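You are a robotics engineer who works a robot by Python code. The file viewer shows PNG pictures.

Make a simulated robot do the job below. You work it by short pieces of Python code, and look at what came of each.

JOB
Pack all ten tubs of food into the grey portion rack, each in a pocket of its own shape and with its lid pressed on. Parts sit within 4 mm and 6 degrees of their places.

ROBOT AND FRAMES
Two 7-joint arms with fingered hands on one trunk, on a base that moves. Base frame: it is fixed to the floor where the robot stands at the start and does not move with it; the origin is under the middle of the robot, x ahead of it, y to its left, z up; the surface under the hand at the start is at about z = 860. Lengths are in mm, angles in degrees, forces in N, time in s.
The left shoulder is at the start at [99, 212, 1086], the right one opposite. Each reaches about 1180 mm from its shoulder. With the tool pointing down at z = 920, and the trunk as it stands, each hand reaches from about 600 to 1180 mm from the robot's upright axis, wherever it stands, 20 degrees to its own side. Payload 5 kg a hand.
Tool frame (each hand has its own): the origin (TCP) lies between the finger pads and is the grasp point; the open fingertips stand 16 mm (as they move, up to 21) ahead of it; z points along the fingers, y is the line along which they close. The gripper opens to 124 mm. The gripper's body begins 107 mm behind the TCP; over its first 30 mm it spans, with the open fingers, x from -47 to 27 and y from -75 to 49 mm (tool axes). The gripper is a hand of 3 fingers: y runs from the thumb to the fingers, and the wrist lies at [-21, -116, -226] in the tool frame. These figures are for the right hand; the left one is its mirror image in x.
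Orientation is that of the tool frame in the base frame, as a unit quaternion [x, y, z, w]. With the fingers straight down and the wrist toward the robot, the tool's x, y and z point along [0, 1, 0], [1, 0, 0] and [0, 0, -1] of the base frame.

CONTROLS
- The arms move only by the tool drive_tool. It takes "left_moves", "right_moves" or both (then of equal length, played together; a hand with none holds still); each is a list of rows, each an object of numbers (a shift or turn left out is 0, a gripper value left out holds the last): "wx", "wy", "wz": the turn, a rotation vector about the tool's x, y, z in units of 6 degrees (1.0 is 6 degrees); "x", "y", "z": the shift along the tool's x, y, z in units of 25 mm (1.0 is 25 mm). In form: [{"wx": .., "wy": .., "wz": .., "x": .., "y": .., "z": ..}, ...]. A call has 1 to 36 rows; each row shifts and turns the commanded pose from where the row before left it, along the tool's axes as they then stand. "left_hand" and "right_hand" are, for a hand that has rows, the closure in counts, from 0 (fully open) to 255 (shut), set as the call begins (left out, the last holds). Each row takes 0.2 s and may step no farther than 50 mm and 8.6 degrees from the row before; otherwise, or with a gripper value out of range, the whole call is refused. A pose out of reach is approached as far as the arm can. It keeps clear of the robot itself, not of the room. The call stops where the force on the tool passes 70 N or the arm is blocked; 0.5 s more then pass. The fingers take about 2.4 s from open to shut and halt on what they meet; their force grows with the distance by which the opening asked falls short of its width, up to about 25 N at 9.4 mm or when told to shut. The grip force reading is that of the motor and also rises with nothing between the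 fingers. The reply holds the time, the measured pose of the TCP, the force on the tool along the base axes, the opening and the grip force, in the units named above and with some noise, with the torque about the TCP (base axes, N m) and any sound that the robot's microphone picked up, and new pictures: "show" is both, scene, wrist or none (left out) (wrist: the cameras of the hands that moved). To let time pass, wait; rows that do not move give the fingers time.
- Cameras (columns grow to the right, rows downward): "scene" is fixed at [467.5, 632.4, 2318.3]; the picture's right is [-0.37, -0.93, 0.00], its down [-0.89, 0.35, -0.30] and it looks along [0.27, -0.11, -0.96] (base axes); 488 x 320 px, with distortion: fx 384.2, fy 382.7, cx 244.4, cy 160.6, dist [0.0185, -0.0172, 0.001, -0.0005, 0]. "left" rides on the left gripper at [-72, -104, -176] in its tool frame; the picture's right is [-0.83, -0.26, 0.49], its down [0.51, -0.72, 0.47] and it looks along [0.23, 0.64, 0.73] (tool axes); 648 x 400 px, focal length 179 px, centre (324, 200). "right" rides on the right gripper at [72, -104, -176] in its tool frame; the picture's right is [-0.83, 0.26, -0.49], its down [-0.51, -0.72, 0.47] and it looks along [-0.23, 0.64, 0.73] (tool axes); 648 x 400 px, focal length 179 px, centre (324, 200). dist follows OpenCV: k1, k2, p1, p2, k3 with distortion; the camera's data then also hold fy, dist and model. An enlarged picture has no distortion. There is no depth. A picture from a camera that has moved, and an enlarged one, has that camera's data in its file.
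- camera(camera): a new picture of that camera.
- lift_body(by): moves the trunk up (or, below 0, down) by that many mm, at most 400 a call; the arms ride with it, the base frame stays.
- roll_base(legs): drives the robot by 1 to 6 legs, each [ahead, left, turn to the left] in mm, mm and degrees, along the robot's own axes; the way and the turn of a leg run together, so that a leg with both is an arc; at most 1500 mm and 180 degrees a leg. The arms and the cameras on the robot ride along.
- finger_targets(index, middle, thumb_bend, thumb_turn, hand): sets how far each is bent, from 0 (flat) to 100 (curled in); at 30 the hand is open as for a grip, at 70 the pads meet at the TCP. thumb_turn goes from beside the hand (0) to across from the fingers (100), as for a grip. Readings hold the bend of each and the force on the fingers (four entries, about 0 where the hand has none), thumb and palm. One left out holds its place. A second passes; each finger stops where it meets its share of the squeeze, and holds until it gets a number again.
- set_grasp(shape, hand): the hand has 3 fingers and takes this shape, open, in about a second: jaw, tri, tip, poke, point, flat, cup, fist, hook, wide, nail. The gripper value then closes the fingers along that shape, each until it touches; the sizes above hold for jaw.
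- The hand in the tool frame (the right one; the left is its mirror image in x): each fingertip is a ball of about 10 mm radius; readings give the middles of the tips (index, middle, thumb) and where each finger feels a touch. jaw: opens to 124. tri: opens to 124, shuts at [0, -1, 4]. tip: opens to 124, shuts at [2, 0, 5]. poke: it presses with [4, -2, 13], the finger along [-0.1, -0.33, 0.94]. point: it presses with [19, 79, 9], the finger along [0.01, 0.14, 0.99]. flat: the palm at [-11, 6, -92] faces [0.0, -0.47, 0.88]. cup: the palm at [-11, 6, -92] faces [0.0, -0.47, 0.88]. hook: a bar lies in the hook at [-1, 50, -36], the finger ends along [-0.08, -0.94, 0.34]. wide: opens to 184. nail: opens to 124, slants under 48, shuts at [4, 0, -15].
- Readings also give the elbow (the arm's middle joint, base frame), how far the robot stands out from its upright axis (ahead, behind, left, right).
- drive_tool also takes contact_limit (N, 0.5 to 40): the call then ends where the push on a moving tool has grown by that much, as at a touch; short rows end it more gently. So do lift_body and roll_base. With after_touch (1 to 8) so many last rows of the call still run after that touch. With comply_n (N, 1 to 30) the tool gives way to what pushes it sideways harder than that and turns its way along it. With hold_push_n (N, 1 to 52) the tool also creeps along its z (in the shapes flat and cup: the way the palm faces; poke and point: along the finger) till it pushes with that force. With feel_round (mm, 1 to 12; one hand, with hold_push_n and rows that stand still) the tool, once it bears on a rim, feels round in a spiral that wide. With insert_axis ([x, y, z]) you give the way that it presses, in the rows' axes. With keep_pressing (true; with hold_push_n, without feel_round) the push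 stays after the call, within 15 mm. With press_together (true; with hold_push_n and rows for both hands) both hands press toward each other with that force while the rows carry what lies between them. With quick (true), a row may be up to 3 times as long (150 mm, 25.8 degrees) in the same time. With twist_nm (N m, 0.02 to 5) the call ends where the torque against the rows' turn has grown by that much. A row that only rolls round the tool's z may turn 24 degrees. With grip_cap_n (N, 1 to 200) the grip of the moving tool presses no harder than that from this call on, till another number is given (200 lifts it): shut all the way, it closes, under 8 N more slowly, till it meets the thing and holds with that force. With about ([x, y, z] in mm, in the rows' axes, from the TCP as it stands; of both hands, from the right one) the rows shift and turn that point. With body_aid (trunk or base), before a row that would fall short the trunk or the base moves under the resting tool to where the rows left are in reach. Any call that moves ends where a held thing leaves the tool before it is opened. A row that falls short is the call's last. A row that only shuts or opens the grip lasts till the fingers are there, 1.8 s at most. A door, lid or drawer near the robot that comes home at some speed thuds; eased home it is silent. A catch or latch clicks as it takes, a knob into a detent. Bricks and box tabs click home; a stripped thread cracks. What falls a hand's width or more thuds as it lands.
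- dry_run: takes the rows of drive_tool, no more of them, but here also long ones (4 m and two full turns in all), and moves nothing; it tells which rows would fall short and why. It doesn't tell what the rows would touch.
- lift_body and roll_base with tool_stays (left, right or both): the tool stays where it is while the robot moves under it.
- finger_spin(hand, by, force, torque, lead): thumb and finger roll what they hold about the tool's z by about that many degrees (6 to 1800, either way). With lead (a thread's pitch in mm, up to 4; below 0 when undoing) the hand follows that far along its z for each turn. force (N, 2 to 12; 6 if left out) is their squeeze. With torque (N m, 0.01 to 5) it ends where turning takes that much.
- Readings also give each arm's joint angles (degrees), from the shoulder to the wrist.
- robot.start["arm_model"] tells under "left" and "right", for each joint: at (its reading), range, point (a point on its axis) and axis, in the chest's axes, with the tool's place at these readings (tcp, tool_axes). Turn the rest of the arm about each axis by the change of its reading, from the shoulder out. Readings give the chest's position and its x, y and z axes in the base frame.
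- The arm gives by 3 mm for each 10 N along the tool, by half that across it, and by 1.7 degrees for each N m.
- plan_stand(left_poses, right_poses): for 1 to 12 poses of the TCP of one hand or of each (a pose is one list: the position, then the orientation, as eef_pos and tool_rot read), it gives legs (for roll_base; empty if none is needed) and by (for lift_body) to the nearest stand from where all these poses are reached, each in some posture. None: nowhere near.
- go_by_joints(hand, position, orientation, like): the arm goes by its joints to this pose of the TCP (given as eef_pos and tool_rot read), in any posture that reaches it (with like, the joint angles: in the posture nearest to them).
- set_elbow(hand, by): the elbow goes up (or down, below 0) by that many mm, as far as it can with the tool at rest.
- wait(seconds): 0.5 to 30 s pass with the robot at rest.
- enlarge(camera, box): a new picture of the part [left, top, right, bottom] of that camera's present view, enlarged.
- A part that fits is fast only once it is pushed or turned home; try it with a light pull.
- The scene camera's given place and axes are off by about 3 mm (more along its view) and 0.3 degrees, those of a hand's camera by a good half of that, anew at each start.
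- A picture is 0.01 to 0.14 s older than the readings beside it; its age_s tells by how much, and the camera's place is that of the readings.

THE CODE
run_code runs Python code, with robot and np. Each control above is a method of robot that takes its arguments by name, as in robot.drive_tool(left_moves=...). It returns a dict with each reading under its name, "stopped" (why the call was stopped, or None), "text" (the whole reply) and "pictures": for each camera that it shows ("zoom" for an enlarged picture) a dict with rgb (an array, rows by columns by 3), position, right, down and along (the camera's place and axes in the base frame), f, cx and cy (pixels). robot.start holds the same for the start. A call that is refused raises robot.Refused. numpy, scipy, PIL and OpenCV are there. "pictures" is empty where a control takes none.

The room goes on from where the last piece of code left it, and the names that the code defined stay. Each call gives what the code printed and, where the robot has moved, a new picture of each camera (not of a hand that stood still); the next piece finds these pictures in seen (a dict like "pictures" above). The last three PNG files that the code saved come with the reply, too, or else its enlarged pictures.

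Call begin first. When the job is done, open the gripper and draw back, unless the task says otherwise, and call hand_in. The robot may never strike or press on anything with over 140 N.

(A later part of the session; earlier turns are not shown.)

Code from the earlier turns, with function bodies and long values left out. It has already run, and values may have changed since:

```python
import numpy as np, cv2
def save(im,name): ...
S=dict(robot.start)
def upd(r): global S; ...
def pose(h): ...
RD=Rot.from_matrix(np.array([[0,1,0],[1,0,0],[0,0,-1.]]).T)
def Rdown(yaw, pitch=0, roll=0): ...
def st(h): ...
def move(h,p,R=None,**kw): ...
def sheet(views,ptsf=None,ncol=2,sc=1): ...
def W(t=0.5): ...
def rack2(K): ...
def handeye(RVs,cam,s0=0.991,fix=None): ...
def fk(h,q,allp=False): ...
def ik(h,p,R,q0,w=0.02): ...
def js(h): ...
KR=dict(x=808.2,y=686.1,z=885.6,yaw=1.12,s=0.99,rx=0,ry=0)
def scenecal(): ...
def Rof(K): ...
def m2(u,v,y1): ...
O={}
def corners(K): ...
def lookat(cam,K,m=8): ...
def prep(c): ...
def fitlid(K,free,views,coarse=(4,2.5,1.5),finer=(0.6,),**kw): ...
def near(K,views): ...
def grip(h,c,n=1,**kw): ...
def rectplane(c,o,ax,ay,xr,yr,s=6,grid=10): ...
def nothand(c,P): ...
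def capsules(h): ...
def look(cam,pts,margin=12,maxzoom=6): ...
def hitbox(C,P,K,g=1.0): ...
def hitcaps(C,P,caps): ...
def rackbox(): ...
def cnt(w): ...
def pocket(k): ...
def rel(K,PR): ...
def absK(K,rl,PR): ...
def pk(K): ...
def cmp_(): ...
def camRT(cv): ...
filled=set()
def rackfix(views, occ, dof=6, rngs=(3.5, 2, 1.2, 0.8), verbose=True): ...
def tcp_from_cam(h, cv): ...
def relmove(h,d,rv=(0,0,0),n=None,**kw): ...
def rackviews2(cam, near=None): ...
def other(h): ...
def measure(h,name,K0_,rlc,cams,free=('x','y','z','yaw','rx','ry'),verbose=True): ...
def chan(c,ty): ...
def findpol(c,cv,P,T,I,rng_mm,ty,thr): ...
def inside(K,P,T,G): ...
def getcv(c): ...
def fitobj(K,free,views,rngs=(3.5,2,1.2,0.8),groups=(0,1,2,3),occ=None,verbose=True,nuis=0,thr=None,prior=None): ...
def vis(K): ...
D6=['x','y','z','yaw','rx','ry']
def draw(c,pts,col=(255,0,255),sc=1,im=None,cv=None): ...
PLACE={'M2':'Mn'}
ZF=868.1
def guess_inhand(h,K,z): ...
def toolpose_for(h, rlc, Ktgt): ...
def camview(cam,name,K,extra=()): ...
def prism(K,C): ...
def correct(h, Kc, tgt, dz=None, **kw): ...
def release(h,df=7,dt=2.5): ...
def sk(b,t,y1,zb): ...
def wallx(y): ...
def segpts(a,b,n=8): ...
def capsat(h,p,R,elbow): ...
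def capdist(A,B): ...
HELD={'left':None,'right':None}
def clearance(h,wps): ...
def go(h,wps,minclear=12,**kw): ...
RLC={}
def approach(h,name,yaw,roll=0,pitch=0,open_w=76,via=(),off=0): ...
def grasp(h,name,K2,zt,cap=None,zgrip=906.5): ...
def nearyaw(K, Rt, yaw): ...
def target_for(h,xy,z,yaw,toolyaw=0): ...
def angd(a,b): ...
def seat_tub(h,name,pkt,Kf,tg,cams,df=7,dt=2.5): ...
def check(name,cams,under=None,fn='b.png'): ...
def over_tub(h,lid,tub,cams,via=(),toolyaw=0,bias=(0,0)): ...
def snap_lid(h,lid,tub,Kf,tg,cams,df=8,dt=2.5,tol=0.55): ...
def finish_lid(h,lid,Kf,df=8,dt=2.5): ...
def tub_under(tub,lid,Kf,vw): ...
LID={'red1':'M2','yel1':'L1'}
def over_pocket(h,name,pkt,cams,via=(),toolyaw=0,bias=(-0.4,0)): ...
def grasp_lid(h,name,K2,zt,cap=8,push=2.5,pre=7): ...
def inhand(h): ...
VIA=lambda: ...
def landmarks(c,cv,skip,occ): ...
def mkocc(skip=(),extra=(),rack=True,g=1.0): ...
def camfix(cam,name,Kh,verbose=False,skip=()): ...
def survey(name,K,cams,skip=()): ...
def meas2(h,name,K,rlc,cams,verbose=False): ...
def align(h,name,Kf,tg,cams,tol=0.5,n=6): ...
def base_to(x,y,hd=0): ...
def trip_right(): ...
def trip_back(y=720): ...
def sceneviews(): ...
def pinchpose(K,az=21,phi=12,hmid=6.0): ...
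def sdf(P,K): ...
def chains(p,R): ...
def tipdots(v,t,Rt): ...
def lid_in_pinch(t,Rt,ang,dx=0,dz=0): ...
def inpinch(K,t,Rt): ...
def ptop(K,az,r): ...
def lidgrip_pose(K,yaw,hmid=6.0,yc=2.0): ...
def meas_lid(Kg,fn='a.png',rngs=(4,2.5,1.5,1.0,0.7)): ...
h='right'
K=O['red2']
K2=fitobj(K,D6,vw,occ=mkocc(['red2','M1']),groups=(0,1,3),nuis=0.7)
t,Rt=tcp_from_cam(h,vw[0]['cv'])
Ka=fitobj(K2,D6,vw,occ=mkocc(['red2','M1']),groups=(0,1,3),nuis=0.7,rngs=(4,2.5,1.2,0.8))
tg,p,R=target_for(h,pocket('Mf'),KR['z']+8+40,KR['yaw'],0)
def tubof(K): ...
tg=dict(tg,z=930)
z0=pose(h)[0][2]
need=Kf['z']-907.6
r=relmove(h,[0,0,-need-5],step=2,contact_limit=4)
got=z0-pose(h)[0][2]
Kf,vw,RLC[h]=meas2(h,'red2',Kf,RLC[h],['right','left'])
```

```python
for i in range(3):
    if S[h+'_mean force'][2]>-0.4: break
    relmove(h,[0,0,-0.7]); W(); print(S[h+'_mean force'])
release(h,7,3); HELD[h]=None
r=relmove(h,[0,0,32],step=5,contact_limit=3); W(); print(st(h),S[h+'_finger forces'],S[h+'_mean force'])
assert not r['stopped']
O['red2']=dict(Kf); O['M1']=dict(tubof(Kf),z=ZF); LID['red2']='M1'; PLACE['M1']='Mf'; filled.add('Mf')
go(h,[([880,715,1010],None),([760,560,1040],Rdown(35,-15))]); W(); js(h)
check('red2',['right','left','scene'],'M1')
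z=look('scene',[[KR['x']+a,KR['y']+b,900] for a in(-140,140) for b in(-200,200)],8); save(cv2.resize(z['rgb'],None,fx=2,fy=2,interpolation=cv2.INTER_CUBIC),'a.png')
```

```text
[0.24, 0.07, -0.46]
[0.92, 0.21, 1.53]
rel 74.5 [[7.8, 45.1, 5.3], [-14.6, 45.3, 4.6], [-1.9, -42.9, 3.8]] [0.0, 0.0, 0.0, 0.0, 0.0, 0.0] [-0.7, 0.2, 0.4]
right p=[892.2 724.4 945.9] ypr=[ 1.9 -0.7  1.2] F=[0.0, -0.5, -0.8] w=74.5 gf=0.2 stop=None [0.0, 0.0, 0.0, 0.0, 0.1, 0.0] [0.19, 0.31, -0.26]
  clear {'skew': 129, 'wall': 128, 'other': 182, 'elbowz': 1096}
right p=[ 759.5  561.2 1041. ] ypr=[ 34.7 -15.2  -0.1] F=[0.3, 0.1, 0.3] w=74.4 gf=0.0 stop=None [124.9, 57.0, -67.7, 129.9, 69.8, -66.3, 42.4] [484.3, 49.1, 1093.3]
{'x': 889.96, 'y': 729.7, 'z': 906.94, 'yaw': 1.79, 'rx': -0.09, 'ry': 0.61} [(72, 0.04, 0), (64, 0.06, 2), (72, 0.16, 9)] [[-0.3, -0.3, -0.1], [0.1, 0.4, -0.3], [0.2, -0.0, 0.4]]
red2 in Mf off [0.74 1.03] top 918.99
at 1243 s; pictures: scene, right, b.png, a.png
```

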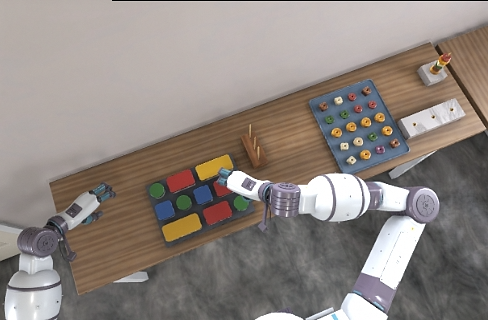

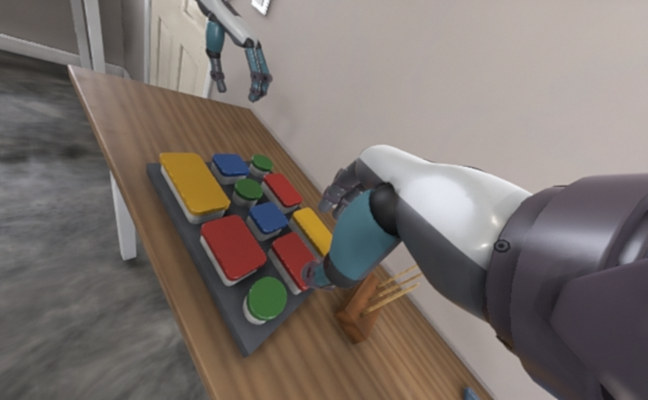

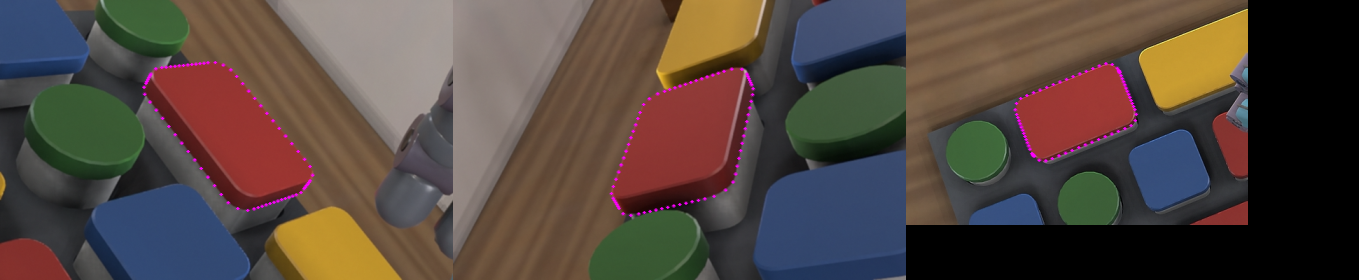

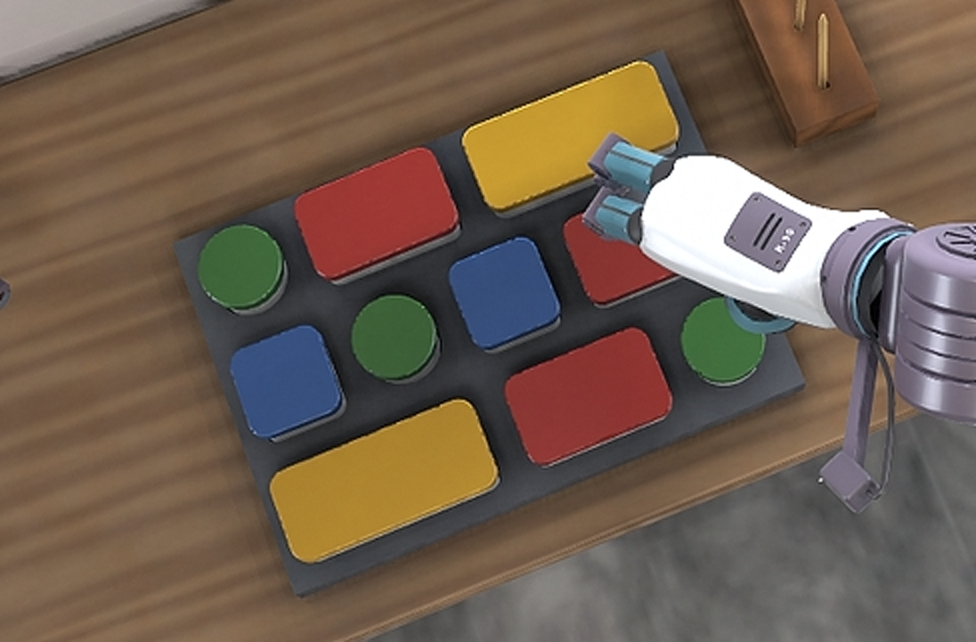

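```python
go('right',[([735,400,1010],Rdown(30,-15))]); W(); js('right')
ims=[]; rep=[]
for n in LID:
    K=O[n]; vw=survey(n,K,['right','left','scene']); fr=[k for k in D6 if not(K['rnd'] and k=='yaw')]
    K=fitobj(K,fr,vw,occ=mkocc([n,LID[n]]),groups=(0,1,3),nuis=0.7,verbose=False); O[n]=K; pkt=PLACE[LID[n]]
    off=np.array([K['x'],K['y']])-pocket(pkt); dy=0 if K['rnd'] else (K['yaw']-KR['yaw']+45)%90-45
    print(n,LID[n],pkt,'off',off.round(1),'|',round(float(np.linalg.norm(off)),1),'turn',round(dy,1),'z',round(K['z'],1),'tilt',round(float(np.degrees(np.arccos(Rof(K).apply([0,0,1])[2]))),1),K['q'])
    ims.append(sheet(vw,vis(K),3,0.33))
save(np.hstack([np.vstack(ims[:5]),np.vstack(ims[5:])]),'a.png')
z=look('scene',[[KR['x']+a,KR['y']+b,900] for a in(-140,140) for b in(-200,200)],8); save(cv2.resize(z['rgb'],None,fx=2,fy=2,interpolation=cv2.INTER_CUBIC),'b.png')
zz=[look(c,[[KR['x']+a,KR['y']+b,z_] for a in(-125,125) for b in(-175,175) for z_ in(880,920)],4) for c in('left','right')]
save(sheet(zz,None,2,1),'c.png')
```

```text
clear {'skew': 65, 'wall': 274, 'other': 375, 'elbowz': 1087}
right p=[ 735.2  399.2 1009.4] ypr=[ 30.3 -14.9  -0.2] F=[-0.1, 0.1, -0.6] w=74.4 gf=0.1 stop=None [119.4, 79.2, -66.1, 132.6, 78.0, -56.4, 28.7] [321.1, -30.7, 1088.3]
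red1 M2 Mn off [-0.9 -1.4] | 1.7 turn -0.1 z 908.4 tilt 0.7 [(72, 0.06, 0), (58, 0.12, 4), (72, 0.15, 7)]
yel1 L1 Ln off [-0.8  1. ] | 1.3 turn 0.0 z 907.8 tilt 0.4 [(72, 0.06, 0), (72, 0.03, 0), (71, 0.18, 8)]
grn1 R1 Rn off [-0.5  0.6] | 0.8 turn 0 z 908.1 tilt 0.3 [(67, 0.09, 0), (48, 0.07, 0), (67, 0.07, 6)]
blu2 S2 Sr off [0.6 0.5] | 0.8 turn 0.5 z 907.6 tilt 0.6 [(72, 0.04, 0), (59, 0.05, 0), (60, 0.07, 1)]
blu1 S1 Sl off [ 0.5 -0.3] | 0.6 turn -0.9 z 907.2 tilt 0.5 [(63, 0.04, 0), (72, 0.05, 0), (72, 0.14, 13)]
red3 M3 Mm off [-0.4 -0.5] | 0.6 turn -0.0 z 907.4 tilt 0.4 [(72, 0.08, 0), (55, 0.1, 3), (72, 0.11, 14)]
grn3 R2 Rm off [0.5 1.1] | 1.2 turn 0 z 907.7 tilt 0.3 [(66, 0.08, 0), (60, 0.06, 0), (67, 0.07, 9)]
yel2 L2 Lf off [0.6 0.3] | 0.7 turn -0.0 z 906.9 tilt 0.4 [(72, 0.05, 0), (56, 0.06, 2), (71, 0.15, 10)]
grn2 R3 Rf off [ 0.6 -0.9] | 1.0 turn 0 z 906.9 tilt 0.7 [(56, 0.03, 0), (67, 0.07, 1), (68, 0.06, 3)]
red2 M1 Mf off [0.7 1. ] | 1.2 turn 0.6 z 906.7 tilt 0.7 [(72, 0.05, 1), (64, 0.06, 2), (72, 0.15, 11)]
at 1245 s; pictures: scene, right, a.png, b.png, c.png
```

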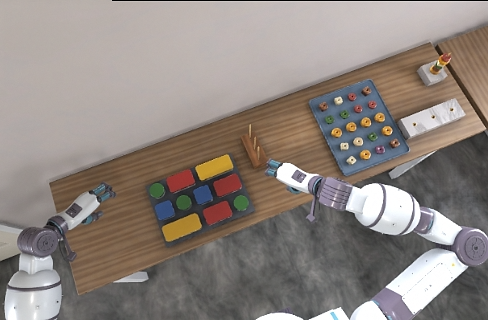

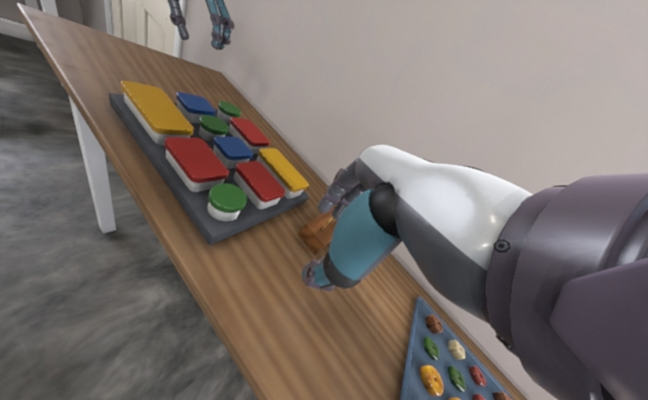

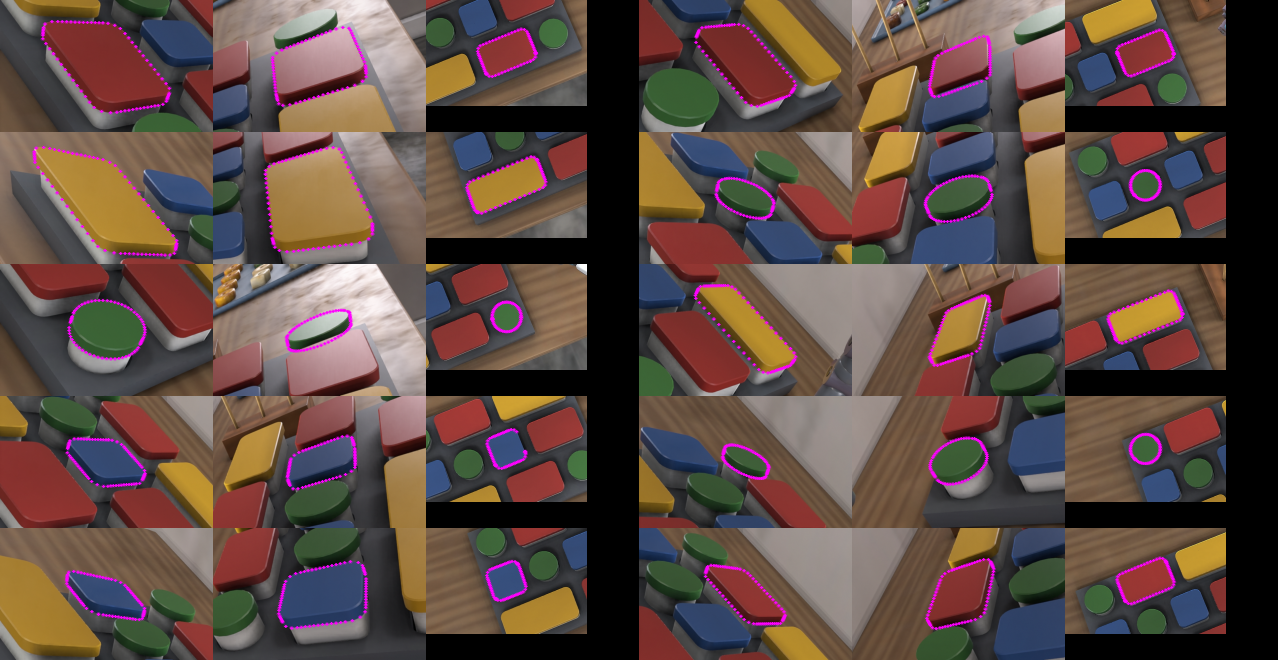

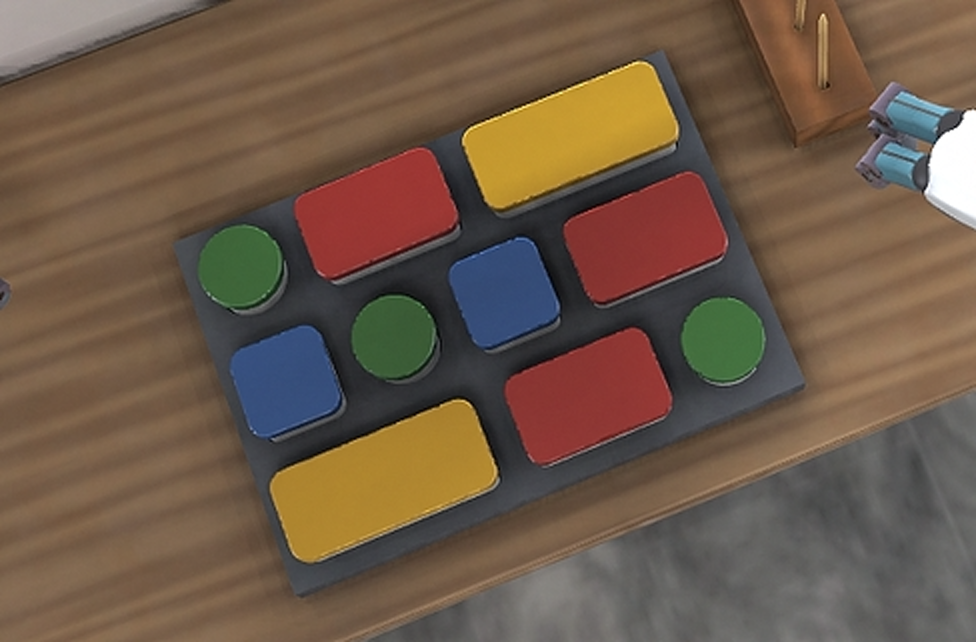

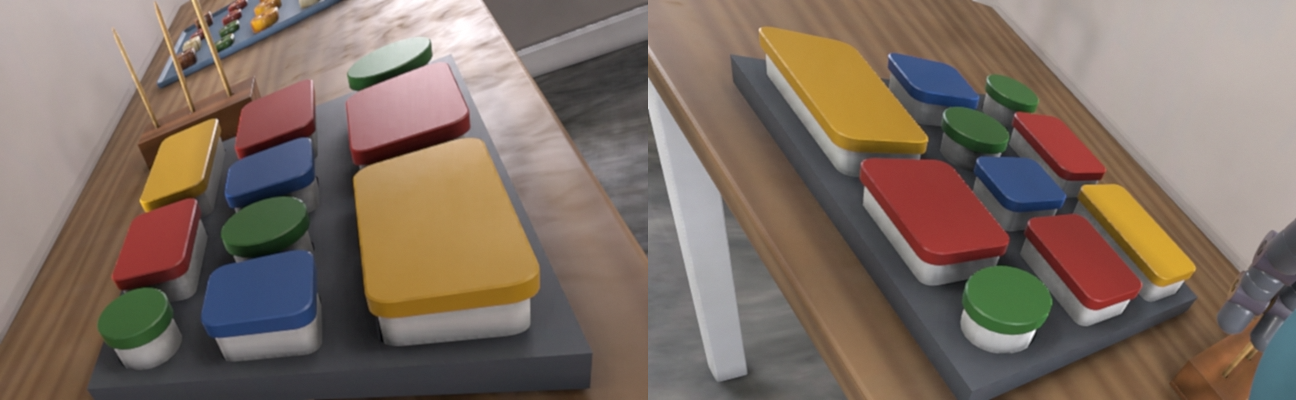

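```python
go('right',[([700,380,1100],Rdown(25,-15))]); grip('right',0,3,grip_cap_n=200)
go('left',[([790,1050,1100],Rdown(-30,-15))]); grip('left',0,3,grip_cap_n=200); W(3)
print(st('left')); print(st('right'))
z=look('scene',[[KR['x']+a,KR['y']+b,900] for a in(-200,260) for b in(-340,340)],8); save(cv2.resize(z['rgb'],None,fx=2,fy=2,interpolation=cv2.INTER_CUBIC),'a.png')
a0=robot.start['pictures']['scene']['rgb']; a1=robot.camera(camera='scene')['pictures']['scene']['rgb']
save(cv2.resize(np.hstack([a0,a1]),None,fx=1.5,fy=1.5,interpolation=cv2.INTER_CUBIC),'b.png')
```

```text
clear {'skew': 83, 'wall': 305, 'other': 517, 'elbowz': 1096}
  clear {'skew': 524, 'wall': 173, 'other': 535, 'elbowz': 1078}
left p=[ 790.3 1050.4 1099.5] ypr=[-30.4 -15.2   0.2] F=[-0.1, -0.4, -0.2] w=121.5 gf=0.0 stop=None
right p=[ 699.   381.  1099.3] ypr=[ 24.8 -15.    0.2] F=[0.4, -0.3, 0.1] w=123.6 gf=0.1 stop=None
at 1255 s; pictures: scene, right, left, a.png, b.png
```

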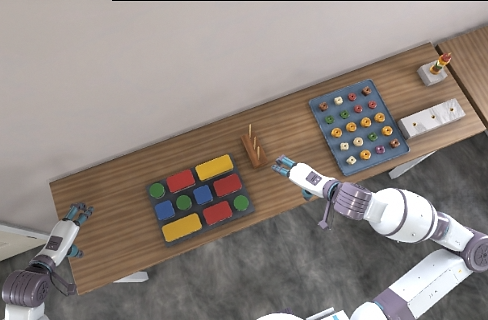

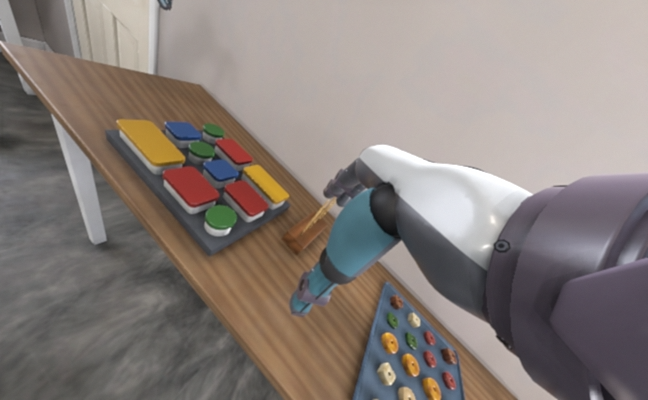

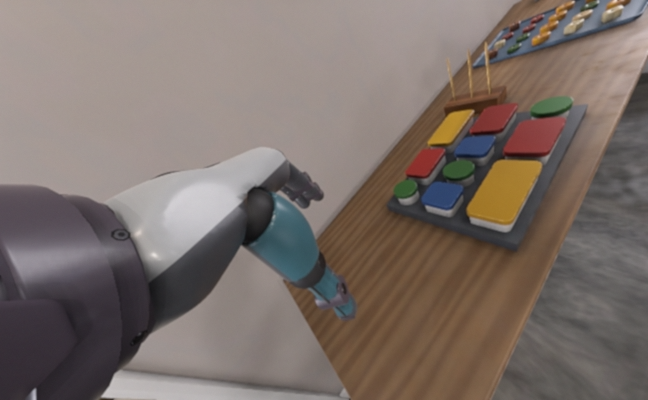

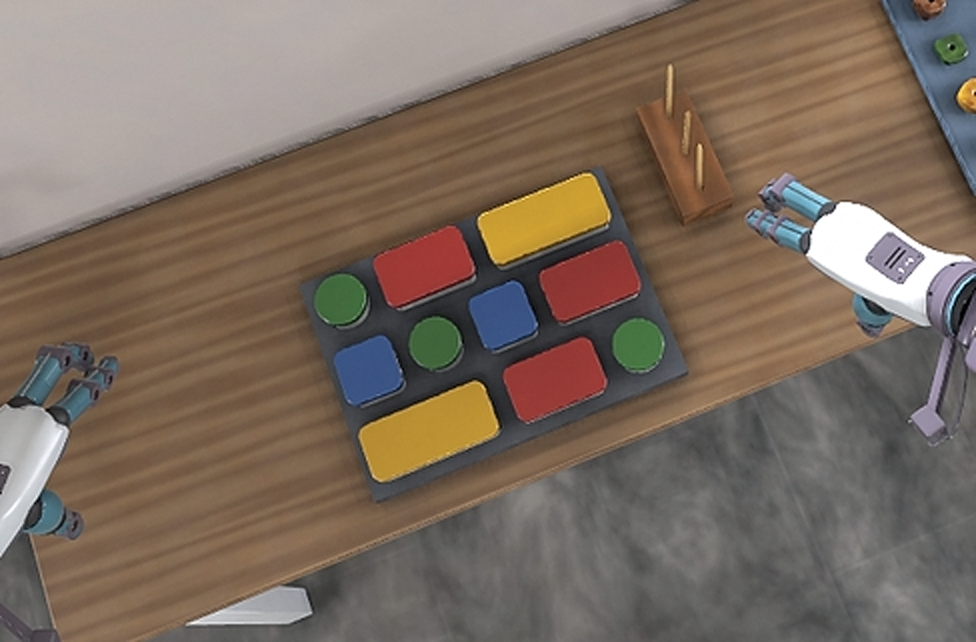

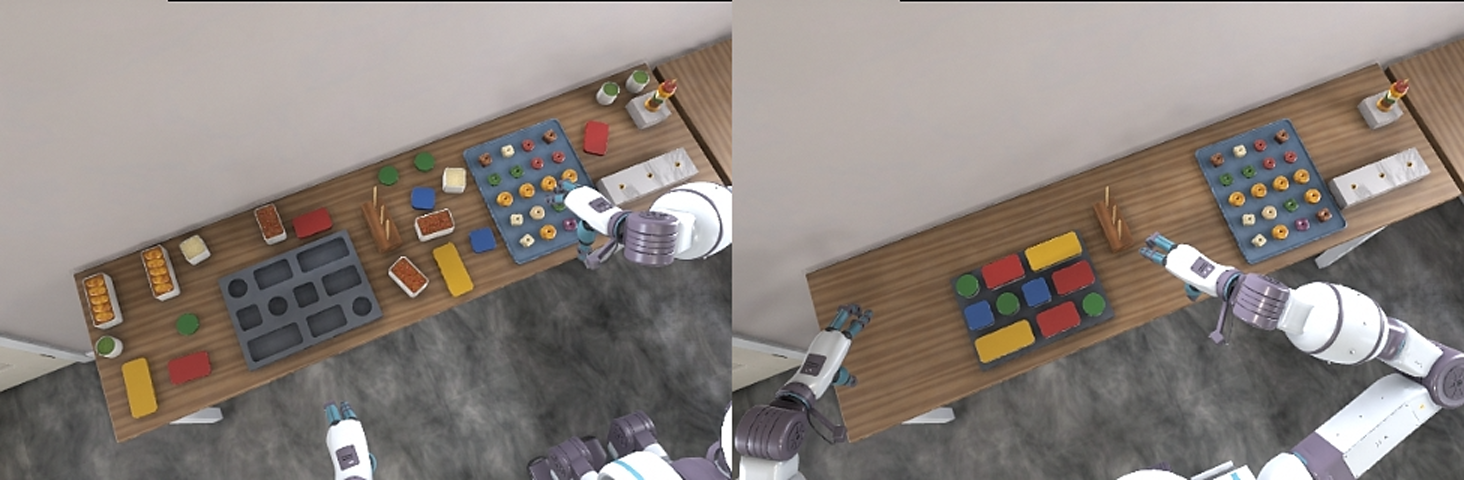

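Request:
hand_in()

```text
Handed in.
```

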